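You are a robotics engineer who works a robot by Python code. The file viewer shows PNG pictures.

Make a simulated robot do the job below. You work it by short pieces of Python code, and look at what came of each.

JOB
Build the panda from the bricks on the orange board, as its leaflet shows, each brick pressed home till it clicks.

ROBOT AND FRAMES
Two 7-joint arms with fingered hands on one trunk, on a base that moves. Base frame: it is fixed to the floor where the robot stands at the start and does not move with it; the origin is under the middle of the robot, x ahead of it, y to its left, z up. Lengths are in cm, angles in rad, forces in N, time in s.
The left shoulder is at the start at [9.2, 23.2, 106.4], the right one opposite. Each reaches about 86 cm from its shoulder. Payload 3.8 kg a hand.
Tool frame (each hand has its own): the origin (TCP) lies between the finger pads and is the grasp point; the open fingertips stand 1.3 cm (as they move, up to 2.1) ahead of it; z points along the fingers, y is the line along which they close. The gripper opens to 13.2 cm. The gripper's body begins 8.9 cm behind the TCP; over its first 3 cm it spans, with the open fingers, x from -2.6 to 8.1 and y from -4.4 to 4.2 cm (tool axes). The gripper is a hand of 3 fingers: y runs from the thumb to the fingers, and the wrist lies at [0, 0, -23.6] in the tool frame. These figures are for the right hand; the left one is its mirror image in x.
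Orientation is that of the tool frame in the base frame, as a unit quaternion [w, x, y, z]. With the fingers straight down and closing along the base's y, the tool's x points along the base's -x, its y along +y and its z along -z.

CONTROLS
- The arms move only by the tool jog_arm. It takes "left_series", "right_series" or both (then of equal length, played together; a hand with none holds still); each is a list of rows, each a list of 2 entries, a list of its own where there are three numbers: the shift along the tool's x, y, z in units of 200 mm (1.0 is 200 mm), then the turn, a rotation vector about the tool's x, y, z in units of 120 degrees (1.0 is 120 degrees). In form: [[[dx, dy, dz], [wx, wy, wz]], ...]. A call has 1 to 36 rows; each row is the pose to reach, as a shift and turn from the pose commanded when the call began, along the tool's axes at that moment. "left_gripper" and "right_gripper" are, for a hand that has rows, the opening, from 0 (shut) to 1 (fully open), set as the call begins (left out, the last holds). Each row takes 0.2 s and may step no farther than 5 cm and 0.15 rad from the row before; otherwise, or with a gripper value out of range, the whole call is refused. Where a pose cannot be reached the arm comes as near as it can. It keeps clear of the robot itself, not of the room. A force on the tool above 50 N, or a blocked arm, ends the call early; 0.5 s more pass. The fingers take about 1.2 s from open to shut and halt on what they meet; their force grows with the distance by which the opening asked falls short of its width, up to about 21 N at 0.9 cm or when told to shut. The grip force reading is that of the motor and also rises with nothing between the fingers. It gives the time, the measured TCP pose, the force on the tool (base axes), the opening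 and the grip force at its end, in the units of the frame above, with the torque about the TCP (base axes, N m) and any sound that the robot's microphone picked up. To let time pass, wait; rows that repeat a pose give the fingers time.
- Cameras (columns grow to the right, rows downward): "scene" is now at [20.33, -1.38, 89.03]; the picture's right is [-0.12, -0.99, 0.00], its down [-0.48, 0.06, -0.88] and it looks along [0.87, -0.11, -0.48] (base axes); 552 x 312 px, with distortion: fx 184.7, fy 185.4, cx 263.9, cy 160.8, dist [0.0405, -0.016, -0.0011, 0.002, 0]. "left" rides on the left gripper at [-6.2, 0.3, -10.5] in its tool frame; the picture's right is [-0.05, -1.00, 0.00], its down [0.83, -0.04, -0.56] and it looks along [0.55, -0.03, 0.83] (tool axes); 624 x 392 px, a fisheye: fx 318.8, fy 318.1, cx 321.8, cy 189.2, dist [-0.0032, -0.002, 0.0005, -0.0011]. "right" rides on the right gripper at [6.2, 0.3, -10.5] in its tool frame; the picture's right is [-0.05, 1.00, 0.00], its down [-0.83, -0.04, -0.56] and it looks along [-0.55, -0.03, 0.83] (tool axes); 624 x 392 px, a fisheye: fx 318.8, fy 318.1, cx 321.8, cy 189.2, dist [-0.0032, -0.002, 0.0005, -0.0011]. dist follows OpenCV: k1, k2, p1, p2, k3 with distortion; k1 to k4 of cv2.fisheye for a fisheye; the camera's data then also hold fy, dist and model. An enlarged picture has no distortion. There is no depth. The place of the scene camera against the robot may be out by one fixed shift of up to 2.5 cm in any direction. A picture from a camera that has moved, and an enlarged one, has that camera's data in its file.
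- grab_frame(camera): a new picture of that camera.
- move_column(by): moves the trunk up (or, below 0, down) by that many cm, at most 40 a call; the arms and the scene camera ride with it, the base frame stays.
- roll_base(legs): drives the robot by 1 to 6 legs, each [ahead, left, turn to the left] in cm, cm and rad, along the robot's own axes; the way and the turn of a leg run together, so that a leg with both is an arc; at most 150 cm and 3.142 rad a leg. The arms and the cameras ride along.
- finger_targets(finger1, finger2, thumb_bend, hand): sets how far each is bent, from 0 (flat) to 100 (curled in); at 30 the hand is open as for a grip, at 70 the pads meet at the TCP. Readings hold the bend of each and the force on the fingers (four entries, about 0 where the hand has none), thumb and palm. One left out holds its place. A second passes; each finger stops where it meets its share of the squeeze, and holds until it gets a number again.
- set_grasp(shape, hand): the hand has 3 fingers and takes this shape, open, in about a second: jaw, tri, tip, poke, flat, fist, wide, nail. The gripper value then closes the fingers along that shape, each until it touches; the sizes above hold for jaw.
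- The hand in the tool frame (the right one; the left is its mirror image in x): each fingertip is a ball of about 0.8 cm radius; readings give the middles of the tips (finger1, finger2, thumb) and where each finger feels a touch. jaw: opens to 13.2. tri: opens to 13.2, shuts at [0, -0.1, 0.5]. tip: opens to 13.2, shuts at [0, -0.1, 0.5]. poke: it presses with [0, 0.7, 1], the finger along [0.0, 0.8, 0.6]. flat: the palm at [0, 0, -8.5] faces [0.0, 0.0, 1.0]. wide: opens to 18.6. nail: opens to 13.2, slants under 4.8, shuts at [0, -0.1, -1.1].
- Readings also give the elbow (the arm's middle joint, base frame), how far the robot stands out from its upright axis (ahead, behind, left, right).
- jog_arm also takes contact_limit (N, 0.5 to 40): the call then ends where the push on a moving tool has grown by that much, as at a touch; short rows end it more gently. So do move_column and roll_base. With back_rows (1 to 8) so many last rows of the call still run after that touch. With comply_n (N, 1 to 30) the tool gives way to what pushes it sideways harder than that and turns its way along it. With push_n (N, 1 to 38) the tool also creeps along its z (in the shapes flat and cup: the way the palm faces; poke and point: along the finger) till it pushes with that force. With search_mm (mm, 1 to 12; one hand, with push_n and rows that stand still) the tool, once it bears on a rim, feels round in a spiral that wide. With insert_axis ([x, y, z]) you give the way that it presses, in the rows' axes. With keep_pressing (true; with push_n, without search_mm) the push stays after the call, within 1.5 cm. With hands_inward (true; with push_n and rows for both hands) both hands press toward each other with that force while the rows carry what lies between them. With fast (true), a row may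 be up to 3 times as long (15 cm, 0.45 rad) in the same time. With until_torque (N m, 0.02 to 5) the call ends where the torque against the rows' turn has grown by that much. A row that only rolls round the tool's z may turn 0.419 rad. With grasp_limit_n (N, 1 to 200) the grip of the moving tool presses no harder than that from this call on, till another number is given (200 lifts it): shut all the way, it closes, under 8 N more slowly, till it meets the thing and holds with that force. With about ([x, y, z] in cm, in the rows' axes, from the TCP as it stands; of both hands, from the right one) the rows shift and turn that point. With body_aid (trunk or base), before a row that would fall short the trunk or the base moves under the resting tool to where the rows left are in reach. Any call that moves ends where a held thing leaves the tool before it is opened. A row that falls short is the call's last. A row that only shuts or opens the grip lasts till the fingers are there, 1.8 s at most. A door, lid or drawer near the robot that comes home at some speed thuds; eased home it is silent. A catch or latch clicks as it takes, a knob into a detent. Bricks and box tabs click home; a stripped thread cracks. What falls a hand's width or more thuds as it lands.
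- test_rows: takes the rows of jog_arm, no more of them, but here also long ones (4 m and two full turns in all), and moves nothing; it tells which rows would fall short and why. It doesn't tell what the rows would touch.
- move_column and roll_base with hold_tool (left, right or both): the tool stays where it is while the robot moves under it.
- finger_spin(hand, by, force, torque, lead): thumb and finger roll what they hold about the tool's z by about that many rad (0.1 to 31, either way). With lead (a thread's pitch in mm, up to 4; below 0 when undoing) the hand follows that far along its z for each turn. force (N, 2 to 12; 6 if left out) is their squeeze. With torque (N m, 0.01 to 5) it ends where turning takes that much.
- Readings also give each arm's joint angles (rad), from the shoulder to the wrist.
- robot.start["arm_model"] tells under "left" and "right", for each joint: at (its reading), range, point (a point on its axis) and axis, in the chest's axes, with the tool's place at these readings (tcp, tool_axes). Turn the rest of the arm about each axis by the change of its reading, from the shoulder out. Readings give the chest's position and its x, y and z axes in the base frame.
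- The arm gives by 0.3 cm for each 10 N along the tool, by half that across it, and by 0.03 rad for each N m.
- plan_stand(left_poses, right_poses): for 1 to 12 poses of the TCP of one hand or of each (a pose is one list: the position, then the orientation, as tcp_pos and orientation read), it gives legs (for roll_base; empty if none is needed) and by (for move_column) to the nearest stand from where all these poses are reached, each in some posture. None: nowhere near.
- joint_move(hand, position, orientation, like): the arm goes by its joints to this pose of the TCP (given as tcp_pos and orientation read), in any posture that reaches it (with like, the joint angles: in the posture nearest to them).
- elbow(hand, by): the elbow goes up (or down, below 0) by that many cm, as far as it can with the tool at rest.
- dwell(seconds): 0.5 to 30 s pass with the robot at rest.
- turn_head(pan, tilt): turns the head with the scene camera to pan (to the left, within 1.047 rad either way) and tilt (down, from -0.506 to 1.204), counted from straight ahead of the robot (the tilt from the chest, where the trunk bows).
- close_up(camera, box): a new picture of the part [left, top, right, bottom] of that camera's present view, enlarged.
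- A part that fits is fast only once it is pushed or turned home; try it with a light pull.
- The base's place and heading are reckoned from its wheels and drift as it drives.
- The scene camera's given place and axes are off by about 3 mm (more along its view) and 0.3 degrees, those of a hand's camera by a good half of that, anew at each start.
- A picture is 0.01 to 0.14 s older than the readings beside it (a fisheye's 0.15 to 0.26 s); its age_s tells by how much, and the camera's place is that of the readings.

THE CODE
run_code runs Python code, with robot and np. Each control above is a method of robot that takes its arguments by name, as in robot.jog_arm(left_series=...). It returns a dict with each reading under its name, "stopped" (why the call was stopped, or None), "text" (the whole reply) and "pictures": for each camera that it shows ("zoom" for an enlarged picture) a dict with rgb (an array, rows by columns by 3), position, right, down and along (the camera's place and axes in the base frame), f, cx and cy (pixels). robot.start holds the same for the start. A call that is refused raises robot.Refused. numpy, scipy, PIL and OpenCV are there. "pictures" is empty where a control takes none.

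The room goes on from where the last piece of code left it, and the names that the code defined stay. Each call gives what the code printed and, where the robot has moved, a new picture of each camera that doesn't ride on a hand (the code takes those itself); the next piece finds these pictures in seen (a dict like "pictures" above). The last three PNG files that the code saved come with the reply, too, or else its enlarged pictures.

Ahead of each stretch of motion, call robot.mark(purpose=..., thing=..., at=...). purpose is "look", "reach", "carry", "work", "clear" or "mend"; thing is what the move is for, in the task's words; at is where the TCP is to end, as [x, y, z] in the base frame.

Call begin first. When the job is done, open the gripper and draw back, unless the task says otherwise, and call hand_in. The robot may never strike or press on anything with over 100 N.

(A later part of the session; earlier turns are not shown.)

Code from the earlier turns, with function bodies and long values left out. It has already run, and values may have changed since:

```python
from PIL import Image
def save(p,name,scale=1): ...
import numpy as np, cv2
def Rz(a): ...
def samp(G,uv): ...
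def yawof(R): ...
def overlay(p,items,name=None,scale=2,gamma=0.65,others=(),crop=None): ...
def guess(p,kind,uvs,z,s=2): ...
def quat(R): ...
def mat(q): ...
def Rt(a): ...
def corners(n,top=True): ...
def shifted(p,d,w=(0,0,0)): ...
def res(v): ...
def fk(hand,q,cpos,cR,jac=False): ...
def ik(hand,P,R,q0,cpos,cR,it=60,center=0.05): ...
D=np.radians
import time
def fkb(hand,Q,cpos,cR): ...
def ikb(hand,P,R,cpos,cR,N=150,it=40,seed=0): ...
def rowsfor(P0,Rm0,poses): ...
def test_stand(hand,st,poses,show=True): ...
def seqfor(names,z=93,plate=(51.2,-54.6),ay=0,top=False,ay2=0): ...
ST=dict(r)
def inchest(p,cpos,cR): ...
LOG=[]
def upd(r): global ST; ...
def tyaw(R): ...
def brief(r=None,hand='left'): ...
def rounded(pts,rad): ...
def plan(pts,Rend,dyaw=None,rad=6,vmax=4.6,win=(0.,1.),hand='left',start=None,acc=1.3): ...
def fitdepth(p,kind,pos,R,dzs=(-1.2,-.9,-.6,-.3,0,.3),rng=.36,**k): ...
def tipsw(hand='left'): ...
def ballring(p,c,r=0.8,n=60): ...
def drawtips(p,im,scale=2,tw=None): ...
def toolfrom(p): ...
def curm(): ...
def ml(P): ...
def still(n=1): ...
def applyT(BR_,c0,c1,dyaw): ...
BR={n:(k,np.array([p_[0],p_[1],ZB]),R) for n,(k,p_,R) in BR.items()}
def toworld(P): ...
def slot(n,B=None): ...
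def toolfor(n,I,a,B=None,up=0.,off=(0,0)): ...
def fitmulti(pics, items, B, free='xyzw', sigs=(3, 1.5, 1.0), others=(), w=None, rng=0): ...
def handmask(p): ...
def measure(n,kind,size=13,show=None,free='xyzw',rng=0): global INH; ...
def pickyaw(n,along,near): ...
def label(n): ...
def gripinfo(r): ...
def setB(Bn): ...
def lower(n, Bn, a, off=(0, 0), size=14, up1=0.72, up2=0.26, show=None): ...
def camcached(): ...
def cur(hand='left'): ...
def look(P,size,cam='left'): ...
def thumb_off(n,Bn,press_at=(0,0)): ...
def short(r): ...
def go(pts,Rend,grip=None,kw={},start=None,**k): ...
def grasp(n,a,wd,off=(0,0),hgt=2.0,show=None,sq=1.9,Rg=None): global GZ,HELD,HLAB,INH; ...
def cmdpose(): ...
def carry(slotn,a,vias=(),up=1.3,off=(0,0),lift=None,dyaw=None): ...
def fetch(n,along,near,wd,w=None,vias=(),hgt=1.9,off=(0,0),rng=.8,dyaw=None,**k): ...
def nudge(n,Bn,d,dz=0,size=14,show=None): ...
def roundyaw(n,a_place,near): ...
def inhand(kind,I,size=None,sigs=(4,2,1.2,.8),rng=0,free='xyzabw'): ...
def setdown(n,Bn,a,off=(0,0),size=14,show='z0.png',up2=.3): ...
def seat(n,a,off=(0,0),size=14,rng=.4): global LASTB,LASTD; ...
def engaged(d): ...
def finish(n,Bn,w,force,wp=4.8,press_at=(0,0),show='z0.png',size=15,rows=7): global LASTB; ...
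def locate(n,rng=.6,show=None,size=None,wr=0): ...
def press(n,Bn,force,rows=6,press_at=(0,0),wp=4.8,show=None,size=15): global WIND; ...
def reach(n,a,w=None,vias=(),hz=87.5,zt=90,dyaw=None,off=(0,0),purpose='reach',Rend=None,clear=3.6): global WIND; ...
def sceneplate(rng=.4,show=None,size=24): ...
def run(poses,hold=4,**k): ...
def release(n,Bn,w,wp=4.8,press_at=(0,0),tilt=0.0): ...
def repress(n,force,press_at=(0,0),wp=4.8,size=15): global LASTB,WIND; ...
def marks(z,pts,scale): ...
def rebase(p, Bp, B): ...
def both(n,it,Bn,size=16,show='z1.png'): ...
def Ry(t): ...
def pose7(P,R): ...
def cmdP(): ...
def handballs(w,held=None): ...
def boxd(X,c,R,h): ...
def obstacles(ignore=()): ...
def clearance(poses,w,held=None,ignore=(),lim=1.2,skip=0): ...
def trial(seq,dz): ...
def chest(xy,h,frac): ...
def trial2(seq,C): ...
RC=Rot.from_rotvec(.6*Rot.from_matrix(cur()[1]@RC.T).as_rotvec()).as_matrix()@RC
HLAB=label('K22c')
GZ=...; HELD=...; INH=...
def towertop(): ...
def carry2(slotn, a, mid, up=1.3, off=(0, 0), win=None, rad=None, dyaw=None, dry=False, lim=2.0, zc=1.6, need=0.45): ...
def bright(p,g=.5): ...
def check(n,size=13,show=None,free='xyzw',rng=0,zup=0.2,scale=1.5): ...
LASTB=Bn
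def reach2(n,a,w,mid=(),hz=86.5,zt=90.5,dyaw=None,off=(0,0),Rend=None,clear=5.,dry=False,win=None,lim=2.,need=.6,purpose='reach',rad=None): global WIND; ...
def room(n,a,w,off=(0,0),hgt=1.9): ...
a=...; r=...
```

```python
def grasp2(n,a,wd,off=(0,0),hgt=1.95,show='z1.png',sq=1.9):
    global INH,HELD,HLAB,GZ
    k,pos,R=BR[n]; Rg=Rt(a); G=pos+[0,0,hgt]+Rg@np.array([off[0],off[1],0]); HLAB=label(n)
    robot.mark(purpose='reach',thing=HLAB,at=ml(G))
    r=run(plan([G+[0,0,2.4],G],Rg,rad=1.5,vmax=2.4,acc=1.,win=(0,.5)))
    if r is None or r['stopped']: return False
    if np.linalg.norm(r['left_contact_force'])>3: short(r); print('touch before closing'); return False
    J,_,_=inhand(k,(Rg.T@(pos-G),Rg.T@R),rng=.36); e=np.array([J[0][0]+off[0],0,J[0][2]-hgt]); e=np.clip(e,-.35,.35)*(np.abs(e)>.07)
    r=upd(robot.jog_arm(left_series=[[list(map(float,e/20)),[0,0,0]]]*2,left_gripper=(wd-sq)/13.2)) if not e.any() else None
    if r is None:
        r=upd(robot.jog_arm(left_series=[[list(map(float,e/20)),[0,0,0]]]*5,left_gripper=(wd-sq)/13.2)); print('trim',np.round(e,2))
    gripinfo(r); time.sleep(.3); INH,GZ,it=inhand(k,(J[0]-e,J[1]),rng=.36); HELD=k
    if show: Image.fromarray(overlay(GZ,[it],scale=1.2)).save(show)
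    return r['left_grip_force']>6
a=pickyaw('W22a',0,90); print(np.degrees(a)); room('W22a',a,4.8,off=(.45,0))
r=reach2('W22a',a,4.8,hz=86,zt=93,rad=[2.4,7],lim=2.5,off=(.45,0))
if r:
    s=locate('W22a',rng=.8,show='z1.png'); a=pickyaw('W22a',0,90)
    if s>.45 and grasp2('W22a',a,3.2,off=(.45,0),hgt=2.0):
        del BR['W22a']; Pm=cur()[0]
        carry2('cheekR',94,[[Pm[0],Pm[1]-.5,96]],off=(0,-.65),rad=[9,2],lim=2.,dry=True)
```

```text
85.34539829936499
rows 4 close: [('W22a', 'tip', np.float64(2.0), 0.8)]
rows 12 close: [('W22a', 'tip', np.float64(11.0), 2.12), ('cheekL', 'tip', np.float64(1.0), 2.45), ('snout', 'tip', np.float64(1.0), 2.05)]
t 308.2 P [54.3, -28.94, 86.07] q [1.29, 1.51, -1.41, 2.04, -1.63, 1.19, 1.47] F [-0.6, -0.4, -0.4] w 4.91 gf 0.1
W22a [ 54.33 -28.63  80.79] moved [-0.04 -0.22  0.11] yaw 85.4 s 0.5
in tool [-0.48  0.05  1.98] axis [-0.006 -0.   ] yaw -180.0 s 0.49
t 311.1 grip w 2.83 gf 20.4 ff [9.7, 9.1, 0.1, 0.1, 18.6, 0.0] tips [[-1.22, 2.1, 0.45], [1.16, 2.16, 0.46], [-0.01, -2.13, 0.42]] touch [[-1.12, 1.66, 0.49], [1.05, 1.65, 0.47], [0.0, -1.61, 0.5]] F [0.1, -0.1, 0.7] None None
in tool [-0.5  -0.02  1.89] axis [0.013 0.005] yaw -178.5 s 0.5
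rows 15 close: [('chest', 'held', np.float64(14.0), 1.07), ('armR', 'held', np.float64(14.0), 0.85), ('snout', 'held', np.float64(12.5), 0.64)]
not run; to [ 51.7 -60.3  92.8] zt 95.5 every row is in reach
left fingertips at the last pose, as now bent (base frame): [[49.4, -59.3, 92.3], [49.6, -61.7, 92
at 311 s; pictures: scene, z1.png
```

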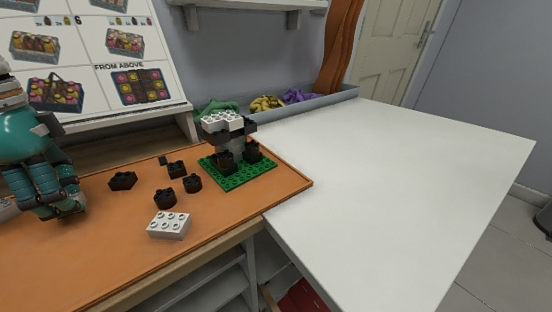

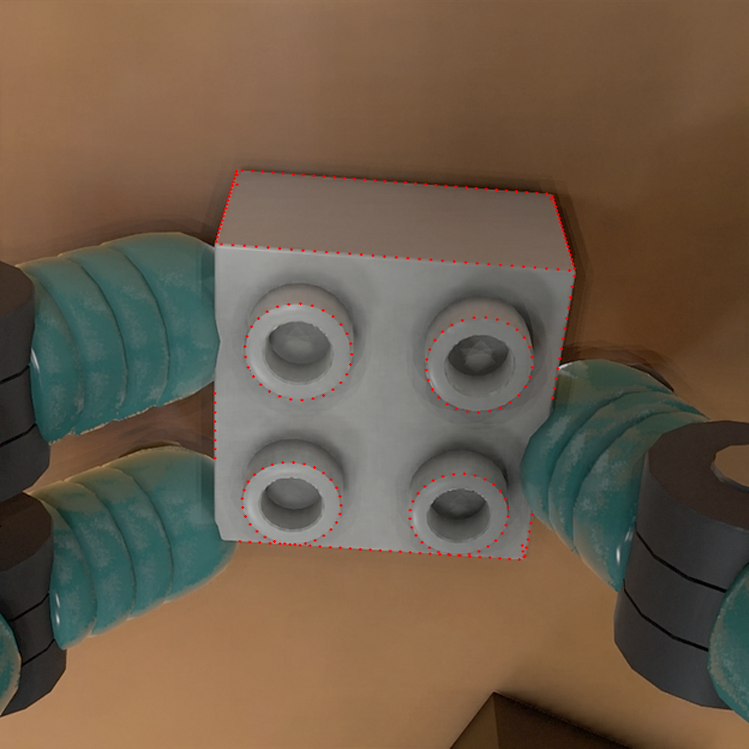

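```python
r=carry2('cheekR',94,[[Pm[0],Pm[1]-.5,96]],off=(0,-.65),rad=[9,2],lim=2.)
if r: print(seat('cheekR',94,off=(0,-.15),size=18))
save(bright(look(slot('chest')[1]-[0,0,1],28,'scene'),.7),'z2.png',2)
```

```text
rows 15 close: [('chest', 'held', np.float64(14.0), 1.07), ('armR', 'held', np.float64(14.0), 0.85), ('snout', 'held', np.float64(12.5), 0.64)]
t 315.0 P [51.73, -60.47, 92.76] q [1.67, 0.62, -1.37, 1.14, -1.51, 1.46, 1.68] F [-0.8, -0.1, -0.1] w 2.82 gf 20.7
in tool [-0.49 -0.03  1.89] axis [0.01  0.007] yaw -178.5 s 0.55
plate [ 49.83 -56.3   80.81] 4.13 s 0.58 | brick-slot [ 0.005 -0.7    1.09 ] yaw 0.34 tilt [-0.004  0.004]
set down F [2.5, -2.1, 3.6]
in tool [-0.51 -0.04  1.85] axis [0.036 0.007] yaw -178.6 s 0.46
plate [ 49.91 -56.24  80.79] 4.26 s 0.58 | brick-slot [0.011 0.014 0.461] yaw -0.12 tilt [ 0.004 -0.024]
nudge F [1.4, -1.6, 2.4]
in tool [-0.5  -0.04  1.87] axis [0.024 0.007] yaw -178.5 s 0.46
plate [ 49.79 -56.14  80.76] 3.95 s 0.57 | brick-slot [-0.052  0.011  0.522] yaw 0.13 tilt [ 0.005 -0.013]
False
at 318 s; pictures: scene, z0.png, z2.png
```

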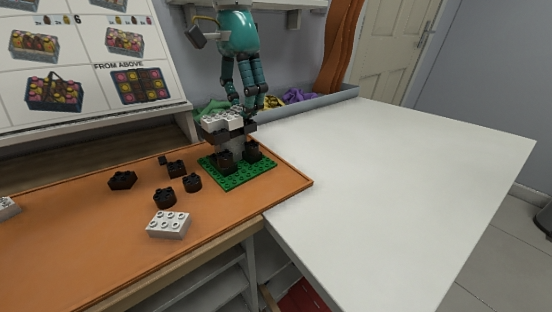

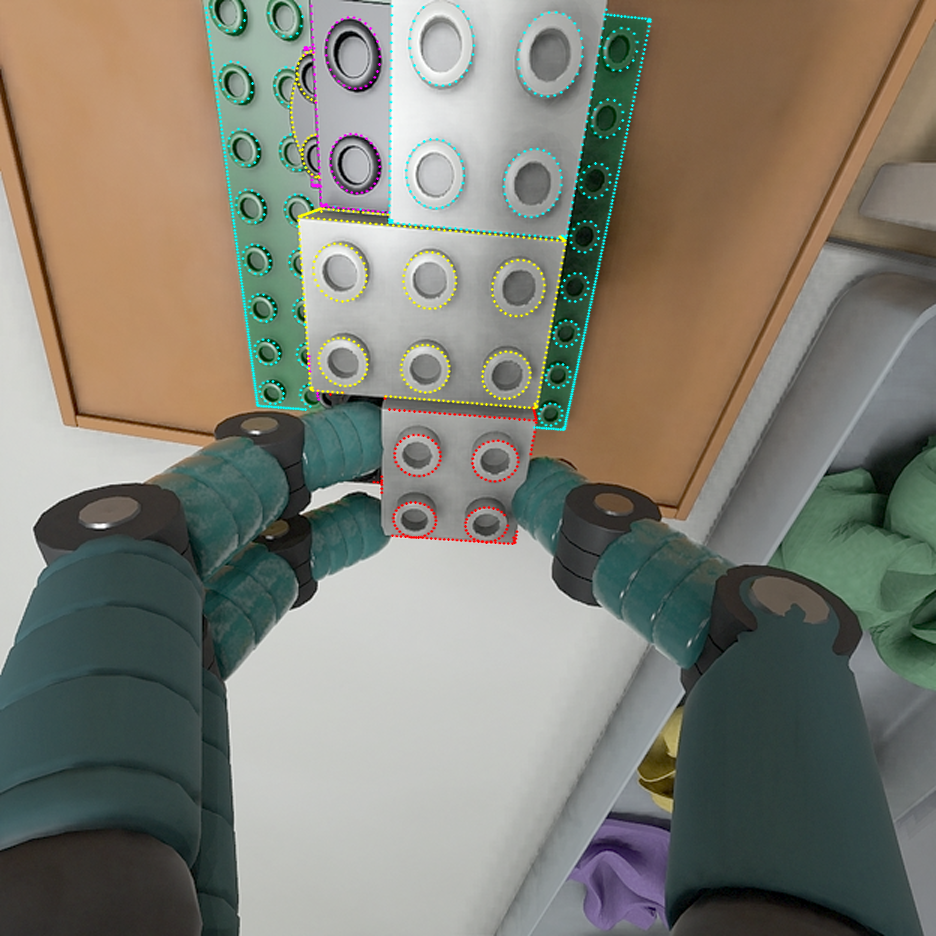

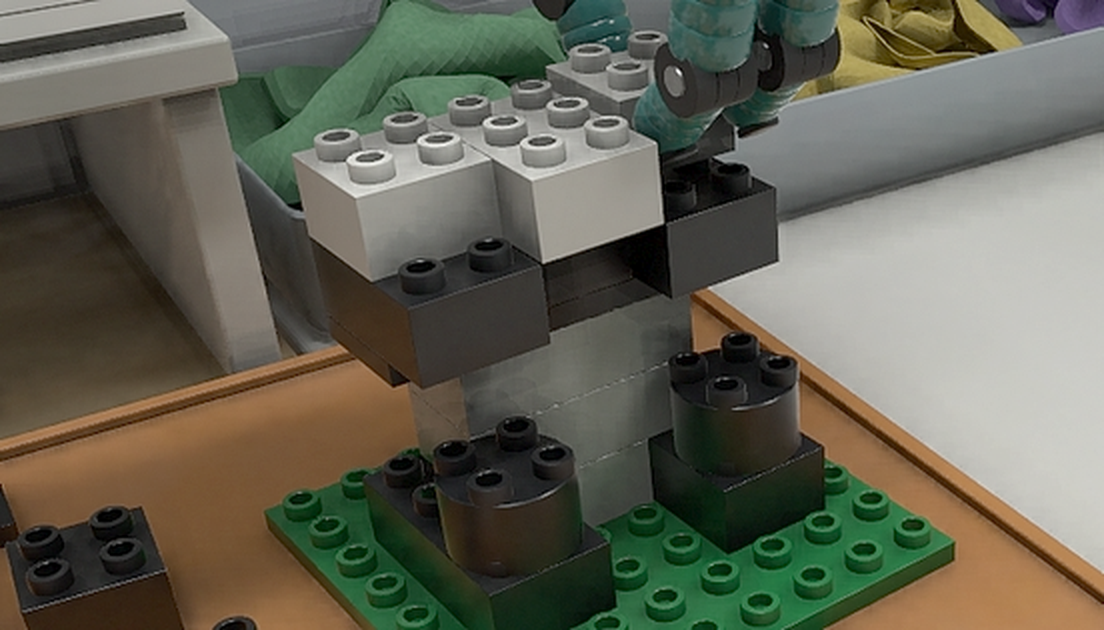

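```python
brief(); Pm,Rm=cur(); it=(HELD,Pm+Rm@INH[0],Rm@INH[1])
B6,it,d=both('cheekR',it,LASTB,size=18)
k,ps,Rs=slot('cheekR',B6)
print([np.round(B6[2].T@(Pm+Rm@np.array(t)-ps),2) for t in ST['left_fingertips']])
save(bright(look(ps+[-1.5,1,1.5],6),.8),'z0.png',1.3)
save(bright(look(ps+[-1,0,1],14,'scene'),.6),'z2.png',2)
```

```text
t 318.4 P [ 51.65 -59.59  92.19] yaw 95.43 zax [-0.006 -0.013] F [1.4, -1.6, 2.4] T [0.0, -0.03, 0.01] w 2.81 gf 20.9 q [1.66, 0.64, -1.37, 1.18, -1.51, 1.46, 1.69] el [49.3, -29.63, 118.5] ch [2.38, -28.97, 117.46]
   tips [[-1.22, 2.1, 0.45], [1.26, 2.09, 0.53], [-0.01, -2.13, 0.42]] ff [9.9, 8.9, 0.0, 0.0, 20.1, 0.0] stopped: None
   extra {'left_mean force': [1.32, -2.14, 2.13], 'left_touch': [[-1.13, 1.59, 0.48], [1.13, 1.62, 0.43], [-0.04, -1.57, 0.4]], 'right_mean force': [0.24, -0.16, -0.12], "left joints allow a turn about the tool's z of": [4.538, -1.222], 'stops so far': 1}
both: s 0.58 0.49 0.51 hand only [-0.066  0.014  0.473] | brick-slot [-0.074  0.028  0.504] yaw -0.14 tilt [ 0.003 -0.015] base tilt [0.004 0.002]
[array([-2.21,  0.7 ,  1.9 ]), array([-2.15, -1.78,  1.85]), array([ 2.04, -0.42,  1.92])]
at 318 s; pictures: z1.png, z0.png, z2.png
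```

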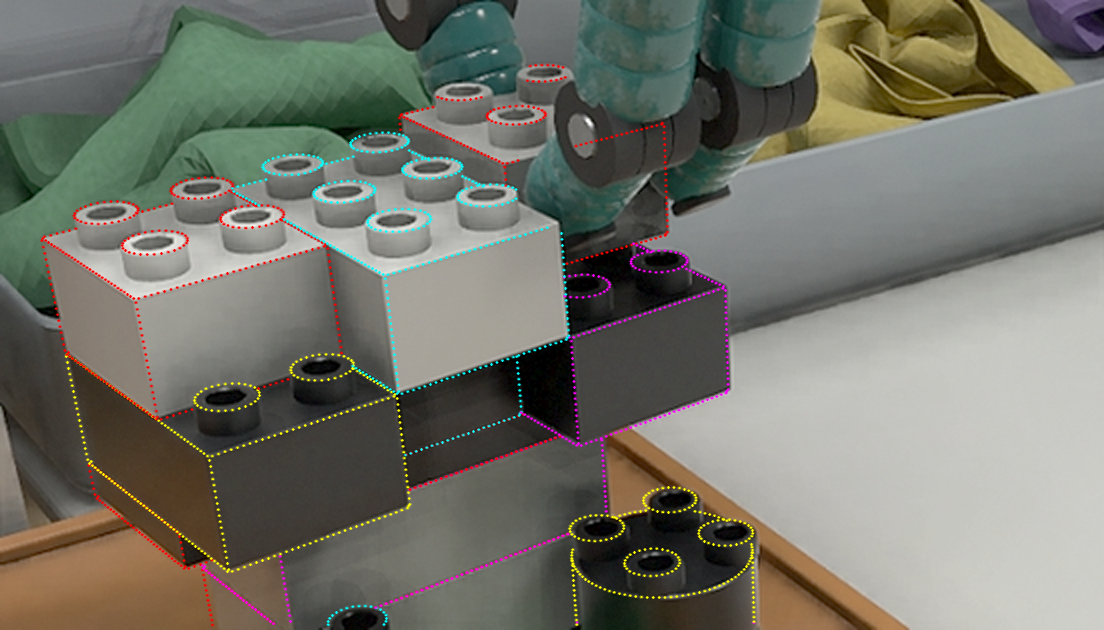

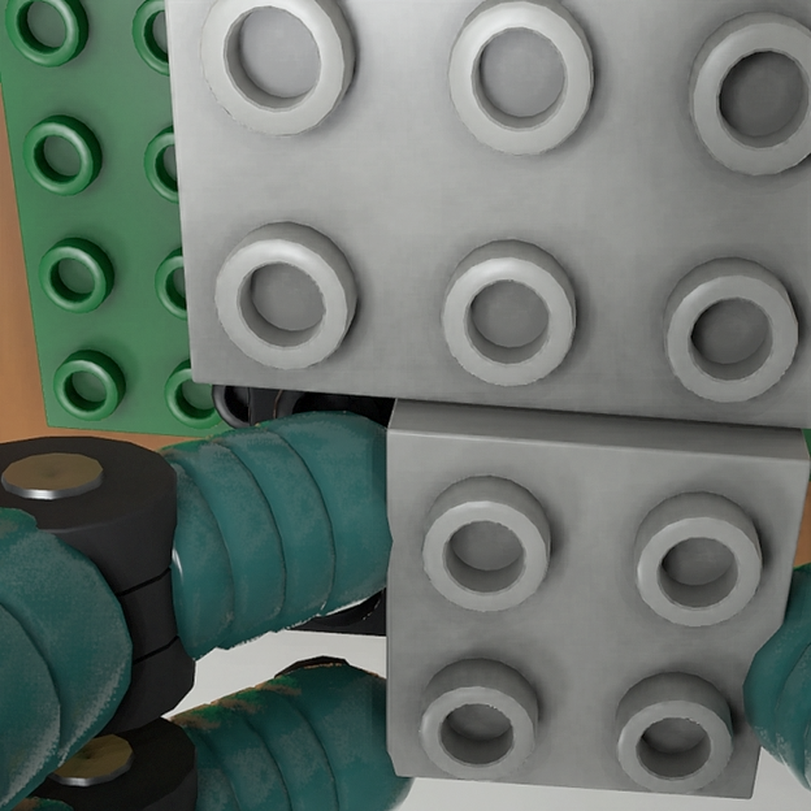

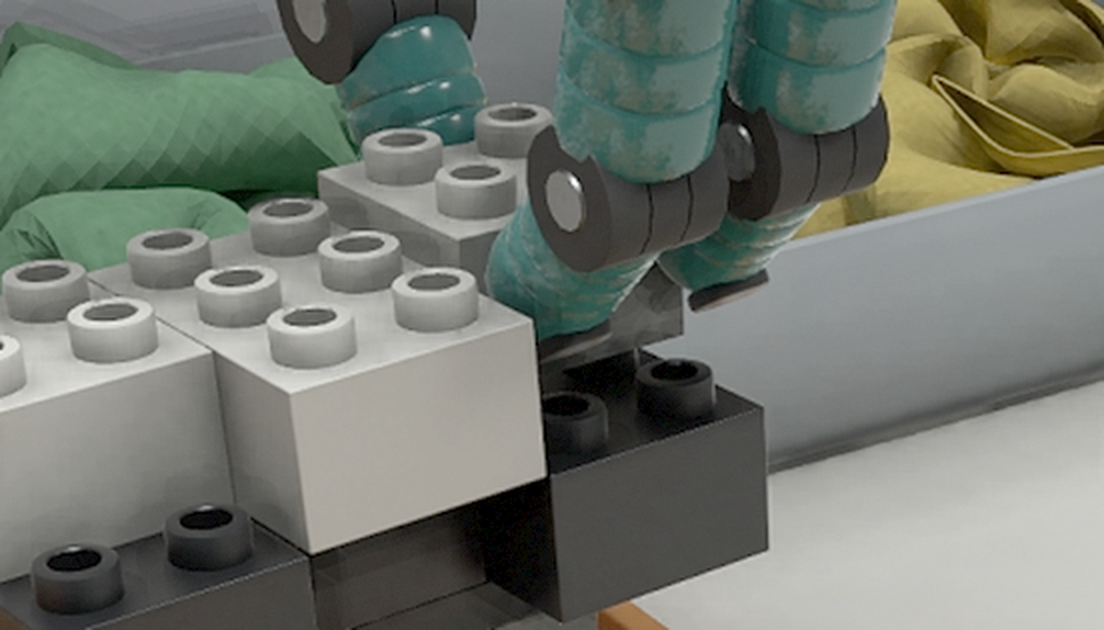

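```python
Pm,Rm=cur(); RBm=LASTB[2]
dv=RBm@np.array([.04,-.08,0])
r=run([(Pm+dv+[0,0,.03],Rm),(Pm+dv+[0,0,-.1],Rm),(Pm+dv+[0,0,-.2],Rm)],test=False); print(r['left_contact_force'],r.get('left_mean force'))
setB(LASTB); Bn,it,d=measure('cheekR',HELD,size=18,show='z0.png',rng=.1); LASTB=Bn; print(engaged(d))
B6,it,d=both('cheekR',it,LASTB,size=18)
```

```text
[1.8, -2.6, 6.0] [1.25, -3.03, 5.9]
in tool [-0.52 -0.04  1.83] axis [0.048 0.009] yaw -178.6 s 0.46
plate [ 49.77 -56.09  80.77] 3.97 s 0.57 | brick-slot [-0.049  0.008  0.445] yaw 0.15 tilt [ 0.006 -0.037]
False
both: s 0.58 0.49 0.5 hand only [-0.064  0.012  0.437] | brick-slot [-0.07   0.039  0.471] yaw -0.08 tilt [-0.    -0.042] base tilt [0.004 0.001]
at 320 s; pictures: scene, z0.png, z1.png
```

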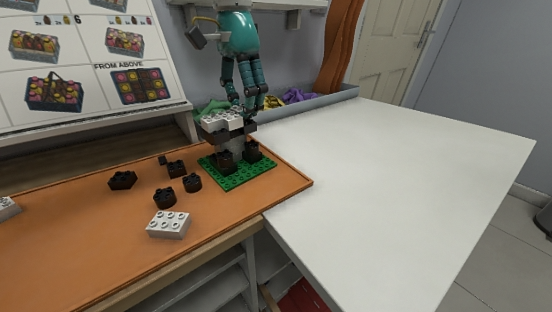

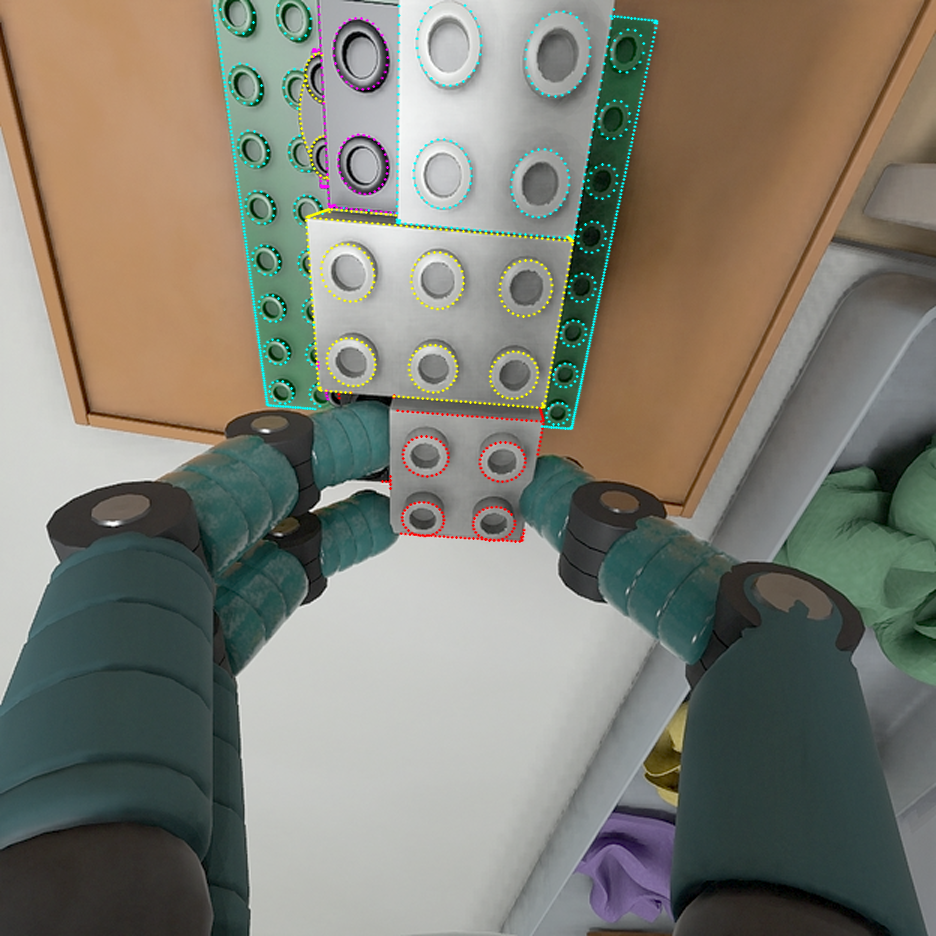

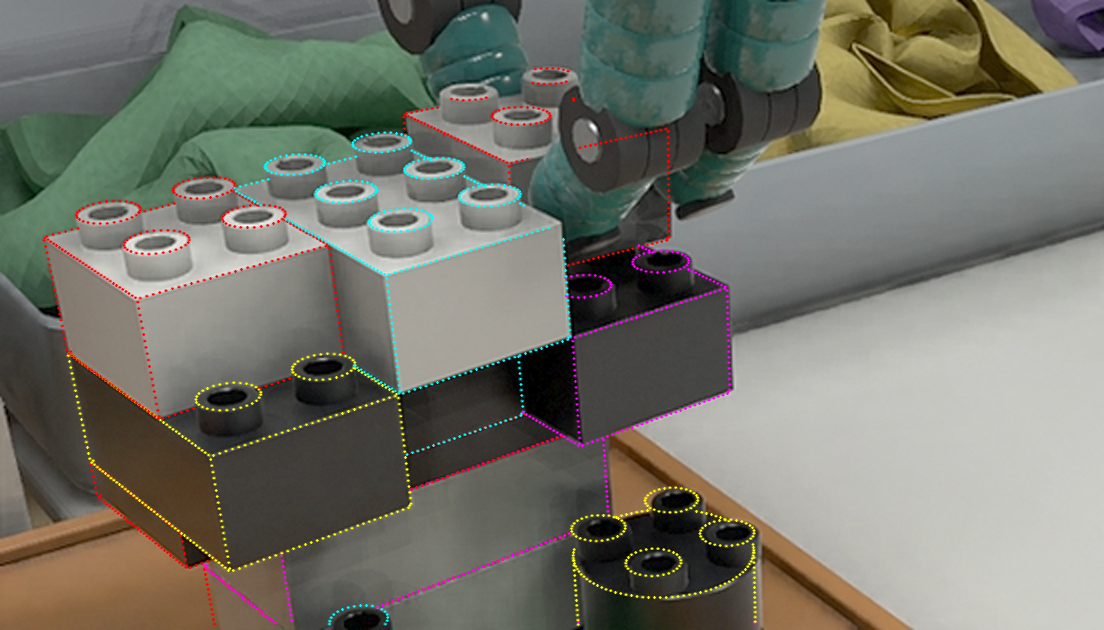

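```python
Pm,Rm=cur(); RBm=LASTB[2]
dv=RBm@np.array([.03,-.15,0])
r=run([(Pm+dv*.6+[0,0,.3],Rm),(Pm+dv+[0,0,.3],Rm),(Pm+dv+[0,0,.15],Rm),(Pm+dv+[0,0,0.0],Rm)],test=False); print(r['left_contact_force'],r.get('left_mean force'))
setB(LASTB); Bn,it,d=measure('cheekR',HELD,size=18,show='z0.png',rng=.1); LASTB=Bn; print(engaged(d))
B6,it,d=both('cheekR',it,LASTB,size=18)
```

```text
[-0.1, 0.8, 3.5] [0.15, 0.72, 3.56]
in tool [-0.52 -0.04  1.86] axis [0.021 0.015] yaw -178.7 s 0.46
plate [ 49.81 -56.11  80.82] 3.89 s 0.57 | brick-slot [ 0.029 -0.039  0.318] yaw 0.15 tilt [-0.005 -0.012]
True
both: s 0.58 0.49 0.52 hand only [ 0.014 -0.038  0.322] | brick-slot [-0.004 -0.022  0.344] yaw -0.08 tilt [-0.002 -0.013] base tilt [0.003 0.001]
at 322 s; pictures: scene, z0.png, z1.png
```

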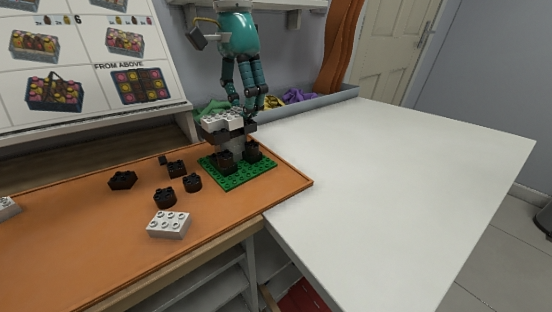

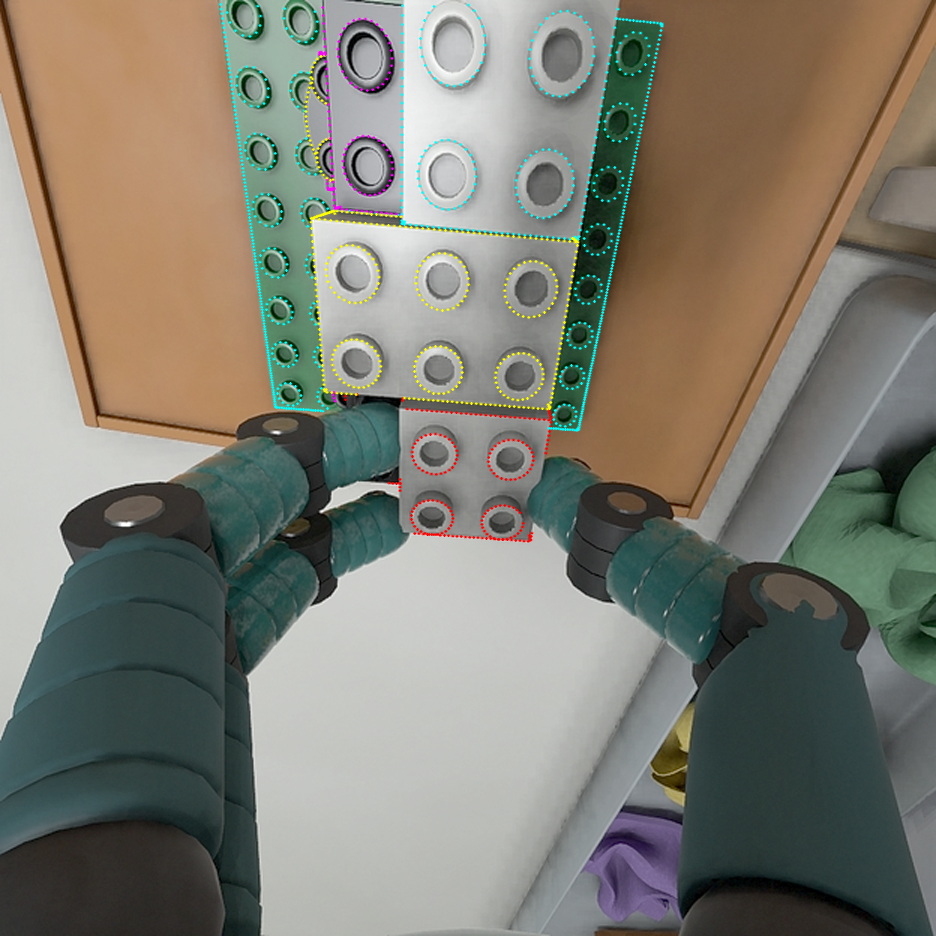

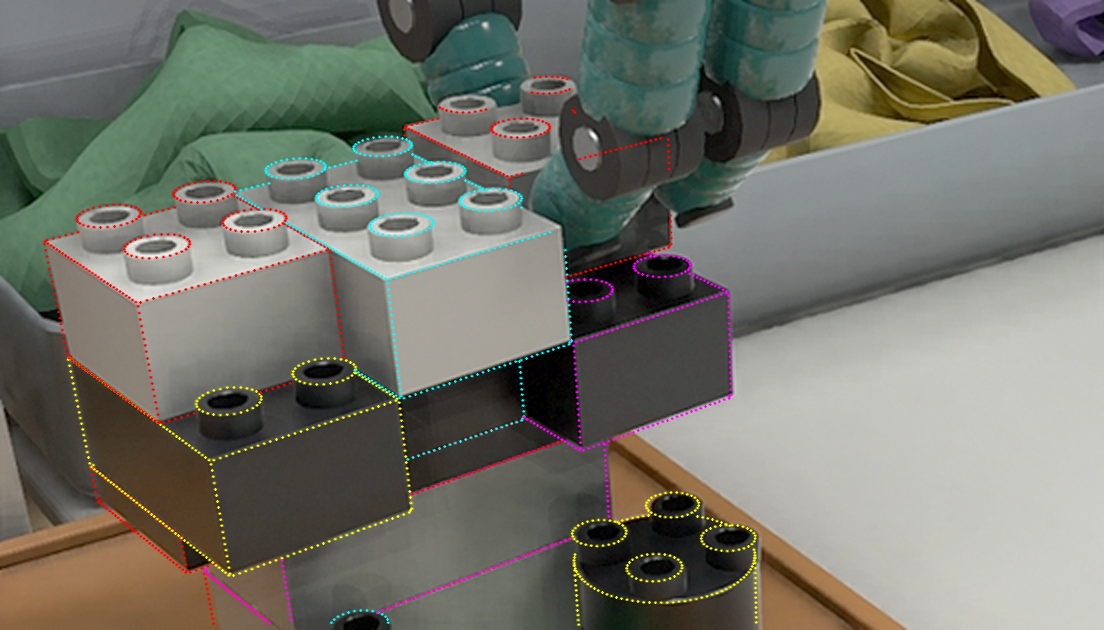

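```python
finish('cheekR',LASTB,4.8,26,size=18)
save(bright(look(slot('chest')[1]-[0,0,0],28,'scene'),.7),'z2.png',2)
```

```text
released w 4.9 F [-0.4, 0.2, -0.7]
plate [ 49.85 -56.14  80.81] 4.2 s 0.57 | brick-slot [ 0.003 -0.035  0.345] yaw -0.06 tilt [-0.001 -0.015] s 0.39
t 326.4 e [ 0.06 -0.05  0.  ] heard click F [1.3, -2.0, 27.0] mean [0.55, -2.9, 23.34] ff [0.0, 0.0, 0.0, 0.1, 27.6, 0.1] touch [None, None, [-0.28, -3.51, 1.21]] None
plate [ 49.86 -56.09  80.83] 4.12 s 0.58 | brick-slot [ 0.022 -0.021 -0.023] yaw 0.08 tilt [0. 0.] s 0.41
HOME
at 326 s; pictures: scene, z0.png, z2.png
```

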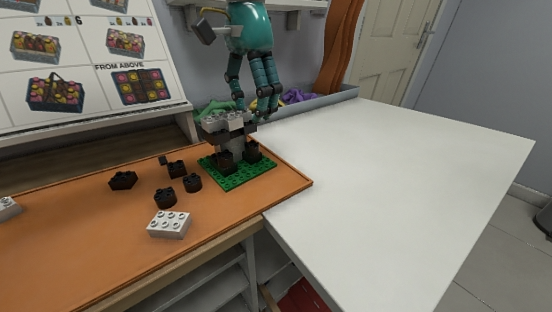

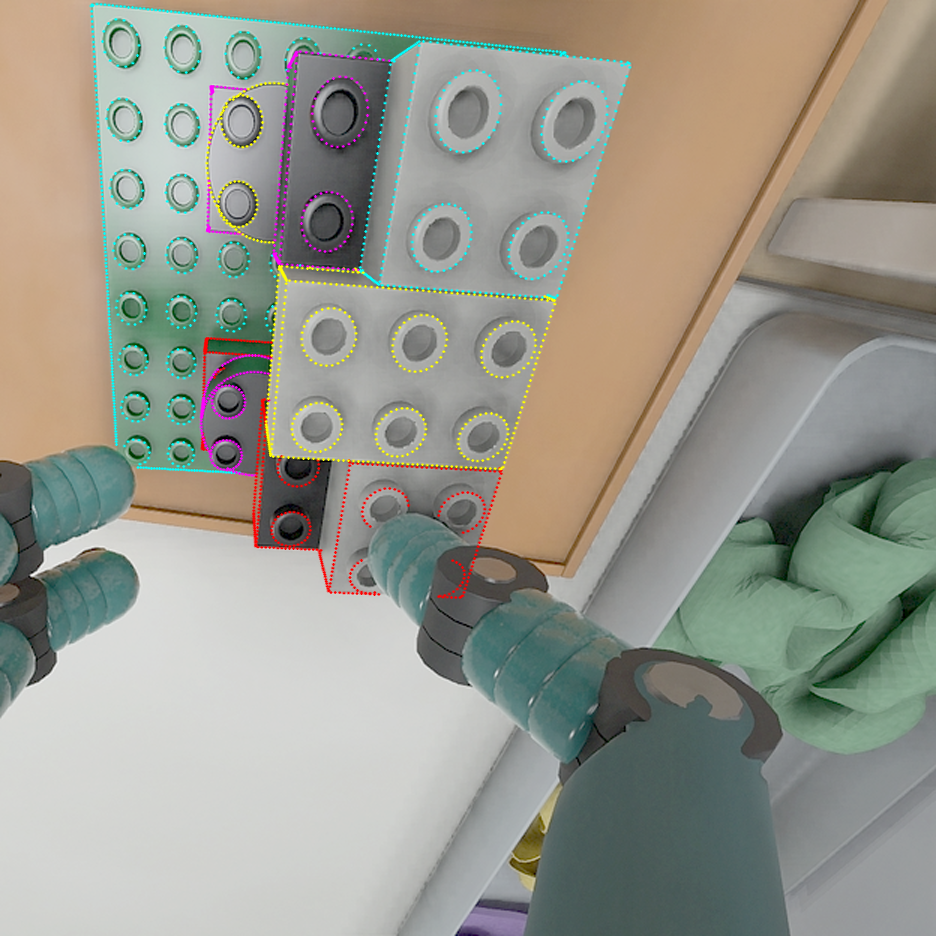

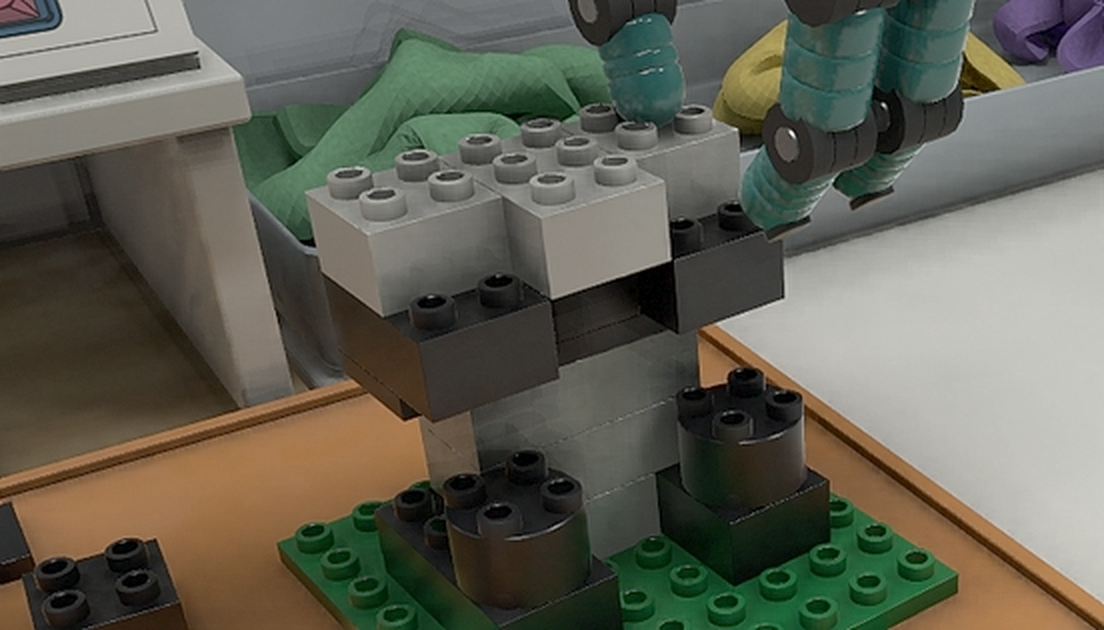

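```python
for r_ in LOG:
    if r_['left_shape']!='jaw' or 180<r_['time_s']<204: print(r_['time_s'],r_['left_shape'],r_['left_tcp_pos'],'w',r_['left_width'],'gf',r_['left_grip_force'],'F',r_['left_contact_force'],'tips',r_['left_fingertips'],'ff',r_['left_finger forces'],r_.get('left_touch'),r_['left_bend'])
print(BR['T'][1],np.degrees(yawof(BR['T'][2])))
a=pickyaw('T',0,177); print(np.degrees(a)); room('T',a,2.6,hgt=1.3)
```

```text
179.1 nail [49.6, -40.58, 93.37] w 13.09 gf 0.0 F [-0.3, 0.3, 0.1] tips [[-1.15, 7.23, 0.61], [1.18, 7.21, 0.6], [-0.04, -7.34, 0.43]] ff [0.0, 0.1, 0.0, 0.0, 0.0, 0.1] None [31.0, 31.0, 32.0]
182.7 nail [57.28, 4.96, 86.48] w 4.12 gf 0.1 F [-1.2, 0.7, 0.3] tips [[-1.27, 2.86, -1.11], [1.22, 2.86, -1.15], [0.04, -2.97, -1.21]] ff [0.0, 0.1, 0.1, 0.0, 0.0, 0.1] None [61.0, 61.0, 44.0]
186.2 nail [58.86, 4.98, 80.99] w 4.12 gf 0.0 F [-0.2, 0.3, 0.3] tips [[-1.27, 2.86, -1.11], [1.22, 2.86, -1.15], [0.04, -2.97, -1.21]] ff [0.1, 0.1, 0.1, 0.1, 0.0, 0.0] None [61.0, 61.0, 44.0]
187.1 nail [58.94, 4.96, 80.65] w 4.12 gf 0.1 F [0.4, 0.1, 0.1] tips [[-1.27, 2.86, -1.11], [1.22, 2.86, -1.15], [0.04, -2.97, -1.21]] ff [0.0, 0.0, 0.1, 0.0, 0.1, 0.0] None [61.0, 61.0, 44.0]
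189.1 nail [58.92, 4.98, 80.7] w 2.54 gf 5.5 F [0.0, 0.3, 3.1] tips [[-1.19, 1.98, -1.1], [1.21, 2.04, -1.07], [-0.02, -2.32, -1.23]] ff [2.6, 2.4, 0.0, 0.0, 4.8, 0.0] [[-1.19, 1.4, -0.68], [1.2, 1.45, -0.63], [-0.02, -1.7, -0.68]] [68.0, 68.0, 50.0]
190.6 nail [57.8, 4.91, 82.68] w 2.47 gf 4.9 F [-0.5, -0.1, 1.0] tips [[-1.15, 1.96, -1.04], [1.19, 1.91, -1.13], [-0.02, -2.32, -1.23]] ff [1.6, 1.7, 0.0, 0.0, 3.4, 0.1] [[-1.15, 1.38, -0.48], [1.12, 1.39, -0.49], [-0.05, -1.68, -0.38]] [69.0, 69.0, 50.0]
196.3 nail [51.47, -55.96, 88.64] w 2.46 gf 5.8 F [-0.1, -0.5, -0.1] tips [[-1.15, 1.96, -1.04], [1.19, 1.91, -1.13], [-0.02, -2.32, -1.23]] ff [1.6, 1.5, 0.0, 0.0, 3.0, 0.1] [[-1.24, 1.35, -0.42], [1.07, 1.34, -0.37], [-0.03, -1.84, -0.4]] [69.0, 69.0, 50.0]
198.0 nail [51.25, -55.92, 87.74] w 2.47 gf 4.8 F [1.4, 0.1, 0.9] tips [[-1.15, 1.96, -1.04], [1.19, 1.91, -1.13], [-0.02, -2.32, -1.23]] ff [1.8, 1.8, 0.1, 0.0, 4.9, 0.0] [[-1.52, 1.38, -0.36], [0.88, 1.42, -0.43], [0.05, -1.68, -0.33]] [69.0, 69.0, 50.0]
199.5 nail [51.25, -55.97, 87.71] w 2.52 gf 4.6 F [0.7, 0.3, 4.1] tips [[-1.15, 1.96, -1.04], [1.19, 1.91, -1.13], [-0.02, -2.32, -1.23]] ff [1.8, 2.5, 0.0, 0.1, 5.4, 0.1] [[-1.2, 1.44, -0.52], [0.84, 1.42, -0.46], [-0.06, -1.82, -0.32]] [69.0, 69.0, 50.0]
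202.4 nail [51.01, -56.13, 90.88] w 4.08 gf 0.0 F [-0.1, -0.1, -0.4] tips [[-1.16, 2.9, -1.12], [1.21, 2.94, -1.14], [0.06, -3.08, -1.18]] ff [0.0, 0.0, 0.0, 0.0, 0.1, 0.1] None [61.0, 61.0, 42.0]
203.3 jaw [51.01, -56.14, 90.86] w 12.83 gf 0.0 F [0.7, 1.0, -0.8] tips [[-1.15, 7.32, 0.46], [1.23, 7.28, 0.44], [-0.01, -7.16, 0.46]] ff [0.0, 0.1, 0.0, 0.1, 0.0, 0.1] None [31.0, 31.0, 32.0]
[ 60.61785384 -43.09353992  80.68      ] -2.867498414734646
177.13250158526535
rows 4 close: [('T', 'tip', np.float64(3.0), 0.52)]
at 326 s; pictures: none, as the robot has not moved
```

```python
Pm=cur()[0]; Pc=cmdP(); st=(Pm-[0,0,.3],RC); pos=BR['T'][1]; aT=pickyaw('T',0,177)
S1=np.array([51.5,-52.5,97.3]); R1=Rt(D(122))
p1=plan([[Pm[0],Pm[1],97.5],S1],R1,rad=[2.0],win=(.2,1),start=st,acc=1.2)
H1=pos+[0,0,3.0]
p2=plan([[pos[0]-.5,pos[1],94],H1],Rt(aT),rad=[7],win=(0,.55),start=(S1,R1),acc=1.2)
clearance(p1,4.8,skip=2,lim=2.5); clearance(p2[:6],13.2,lim=2.5); clearance(p2,4.8,lim=2.5)
t=robot.test_rows(left_series=rowsfor(Pc,RC,p1+p2+[(pos+[0,0,-.3],Rt(aT))]))['text']; print(t)
if 'every row' in t:
    HLAB=label('T'); robot.mark(purpose='reach',thing=HLAB,at=ml(pos+[0,0,.2]))
    r=run(p1,start=(Pc,RC),hold=0); WIND=np.zeros(3)
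    r=upd(robot.set_grasp(shape='nail',hand='left'))
    r=run(p2,start=(S1,R1),grip=2.7/13.2); brief(r)
    s=locate('T',rng=.6,show='z1.png'); save(camcached(),'z2.png',1.5)
```

```text
rows 8 close: []
rows 6 close: [('cheekL', 'tip', np.float64(5.0), 2.32), ('snout', 'tip', np.float64(5.0), 2.37)]
rows 13 close: [('shelf', 'prox', np.float64(12.0), 2.36), ('T', 'tip', np.float64(12.0), 2.27)]
every row is in reach
left fingertips at the last pose, as now bent (base frame): [[59.2, -46.3, 79.9], [61.6, -46.4, 79.9], [60.7, -40.0, 80.1]]
t 332.9 P [ 60.35 -42.93  83.59] yaw 177.02 zax [ 0.004 -0.002] F [-0.1, -0.1, 1.0] T [0.03, -0.01, -0.03] w 2.62 gf 0.1 q [1.43, 1.05, -1.46, 1.46, -1.56, 1.24, 2.95] el [53.47, -15.62, 116.72] ch [2.34, -28.92, 117.51]
   tips [[-1.17, 2.28, -1.17], [1.27, 2.18, -0.99], [-0.04, -2.3, -1.24]] ff [0.0, 0.0, 0.0, 0.0, 0.0, 0.0] stopped: None
   extra {'left_mean force': [-0.05, -0.19, -0.16], 'right_mean force': [-0.25, -0.38, 0.07], "left joints allow a turn about the tool's z of": [5.934, 0.0], 'stops so far': 1}
T [ 60.59 -43.12  80.81] moved [-0.02 -0.03  0.13] yaw -2.2 s 0.57
at 333 s; pictures: scene, z1.png, z2.png
```

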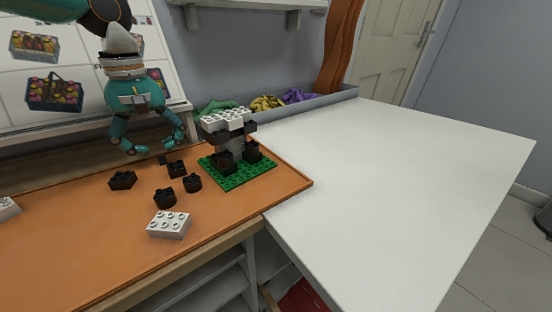

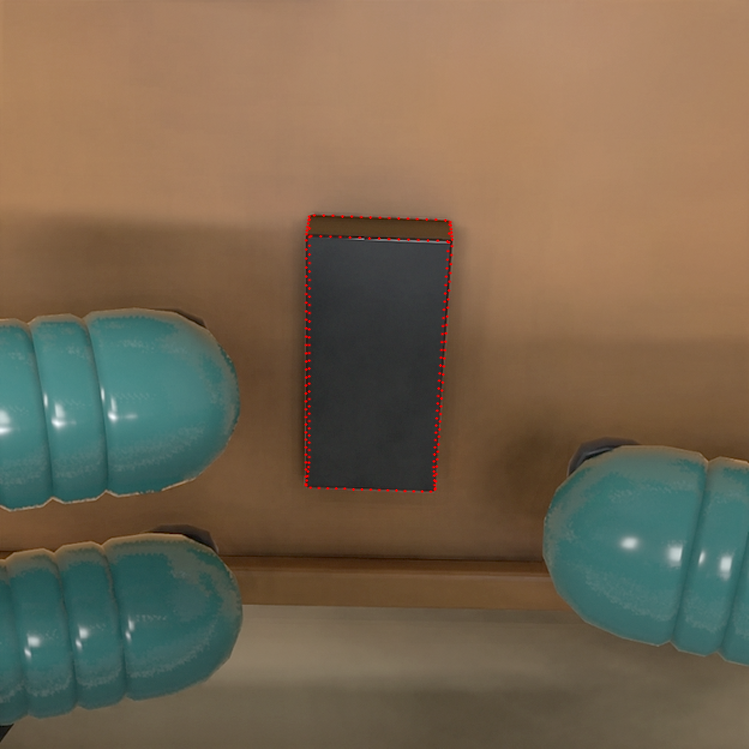

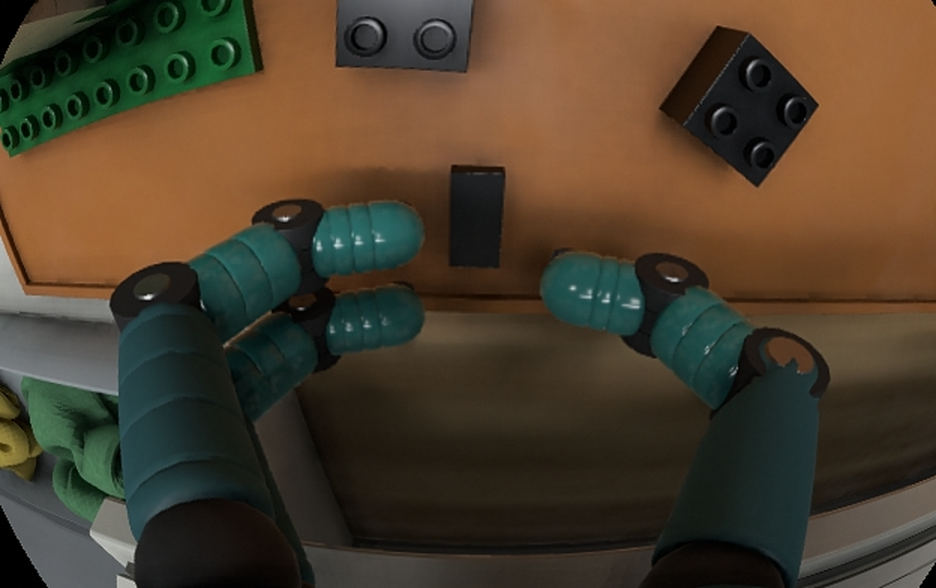

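```python
k,pos,R=BR['T']; Pm,Rm=cur(); Rg=Rt(tyaw(Rm)); G=pos+[0,0,.3]
r=run([(G+[0,0,1.6],Rg),(G+[0,0,.5],Rg),(G,Rg)]); short(r)
if r and not r['stopped']:
    J,z,it=inhand('T',(Rg.T@(pos-G),Rg.T@R),rng=.36,free='xyzw'); e=np.clip(np.array([J[0][0],J[0][1],0]),-.3,.3)
    r=upd(robot.jog_arm(left_series=[[list(map(float,e/20)),[0,0,0]]]*3,push_n=3)); short(r); print(r['left_finger forces'])
    r=upd(robot.jog_arm(left_series=still(2),left_gripper=0,grasp_limit_n=5,push_n=3)); gripinfo(r); short(r)
    time.sleep(.3); INH,GZ,it=inhand('T',(np.array([0,0,.0]),J[1]),rng=.36,free='xyzw'); HELD='T'
    Image.fromarray(overlay(GZ,[it],scale=1.2)).save('z1.png')
save(bright(look(pos+[0,0,1],12,'scene'),.7),'z2.png',2)
```

```text
t 334.4 P [60.7, -43.26, 81.2] q [1.4, 1.01, -1.47, 1.4, -1.57, 1.21, 2.92] F [-0.6, 0.0, -0.2] w 2.62 gf 0.0
in tool [-0.21 -0.04  0.31] axis [-0.  0.] yaw -0.6 s 0.6
t 335.3 P [60.48, -43.14, 80.77] q [1.39, 1.01, -1.47, 1.4, -1.58, 1.21, 2.93] F [-0.2, -0.1, -0.6] w 2.62 gf 0.0
[0.0, 0.1, 0.0, 0.1, 0.0, 0.1]
t 337.1 grip w 1.11 gf 5.0 ff [2.2, 2.1, 0.0, 0.0, 4.7, 0.0] tips [[-1.22, 1.15, -1.12], [1.16, 1.22, -1.09], [-0.01, -1.57, -1.29]] touch [[-1.16, 0.69, -0.74], [1.14, 0.61, -0.84], [0.08, -0.96, -0.71]] F [-0.4, 0.6, 3.0] None None
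t 337.1 P [60.41, -43.19, 80.7] q [1.39, 1.0, -1.47, 1.4, -1.58, 1.21, 2.93] F [-0.4, 0.6, 3.0] w 1.11 gf 5.0
in tool [ 0.04 -0.18 -0.1 ] axis [ 0. -0.] yaw -1.5 s 0.62
at 337 s; pictures: scene, z1.png, z2.png
```

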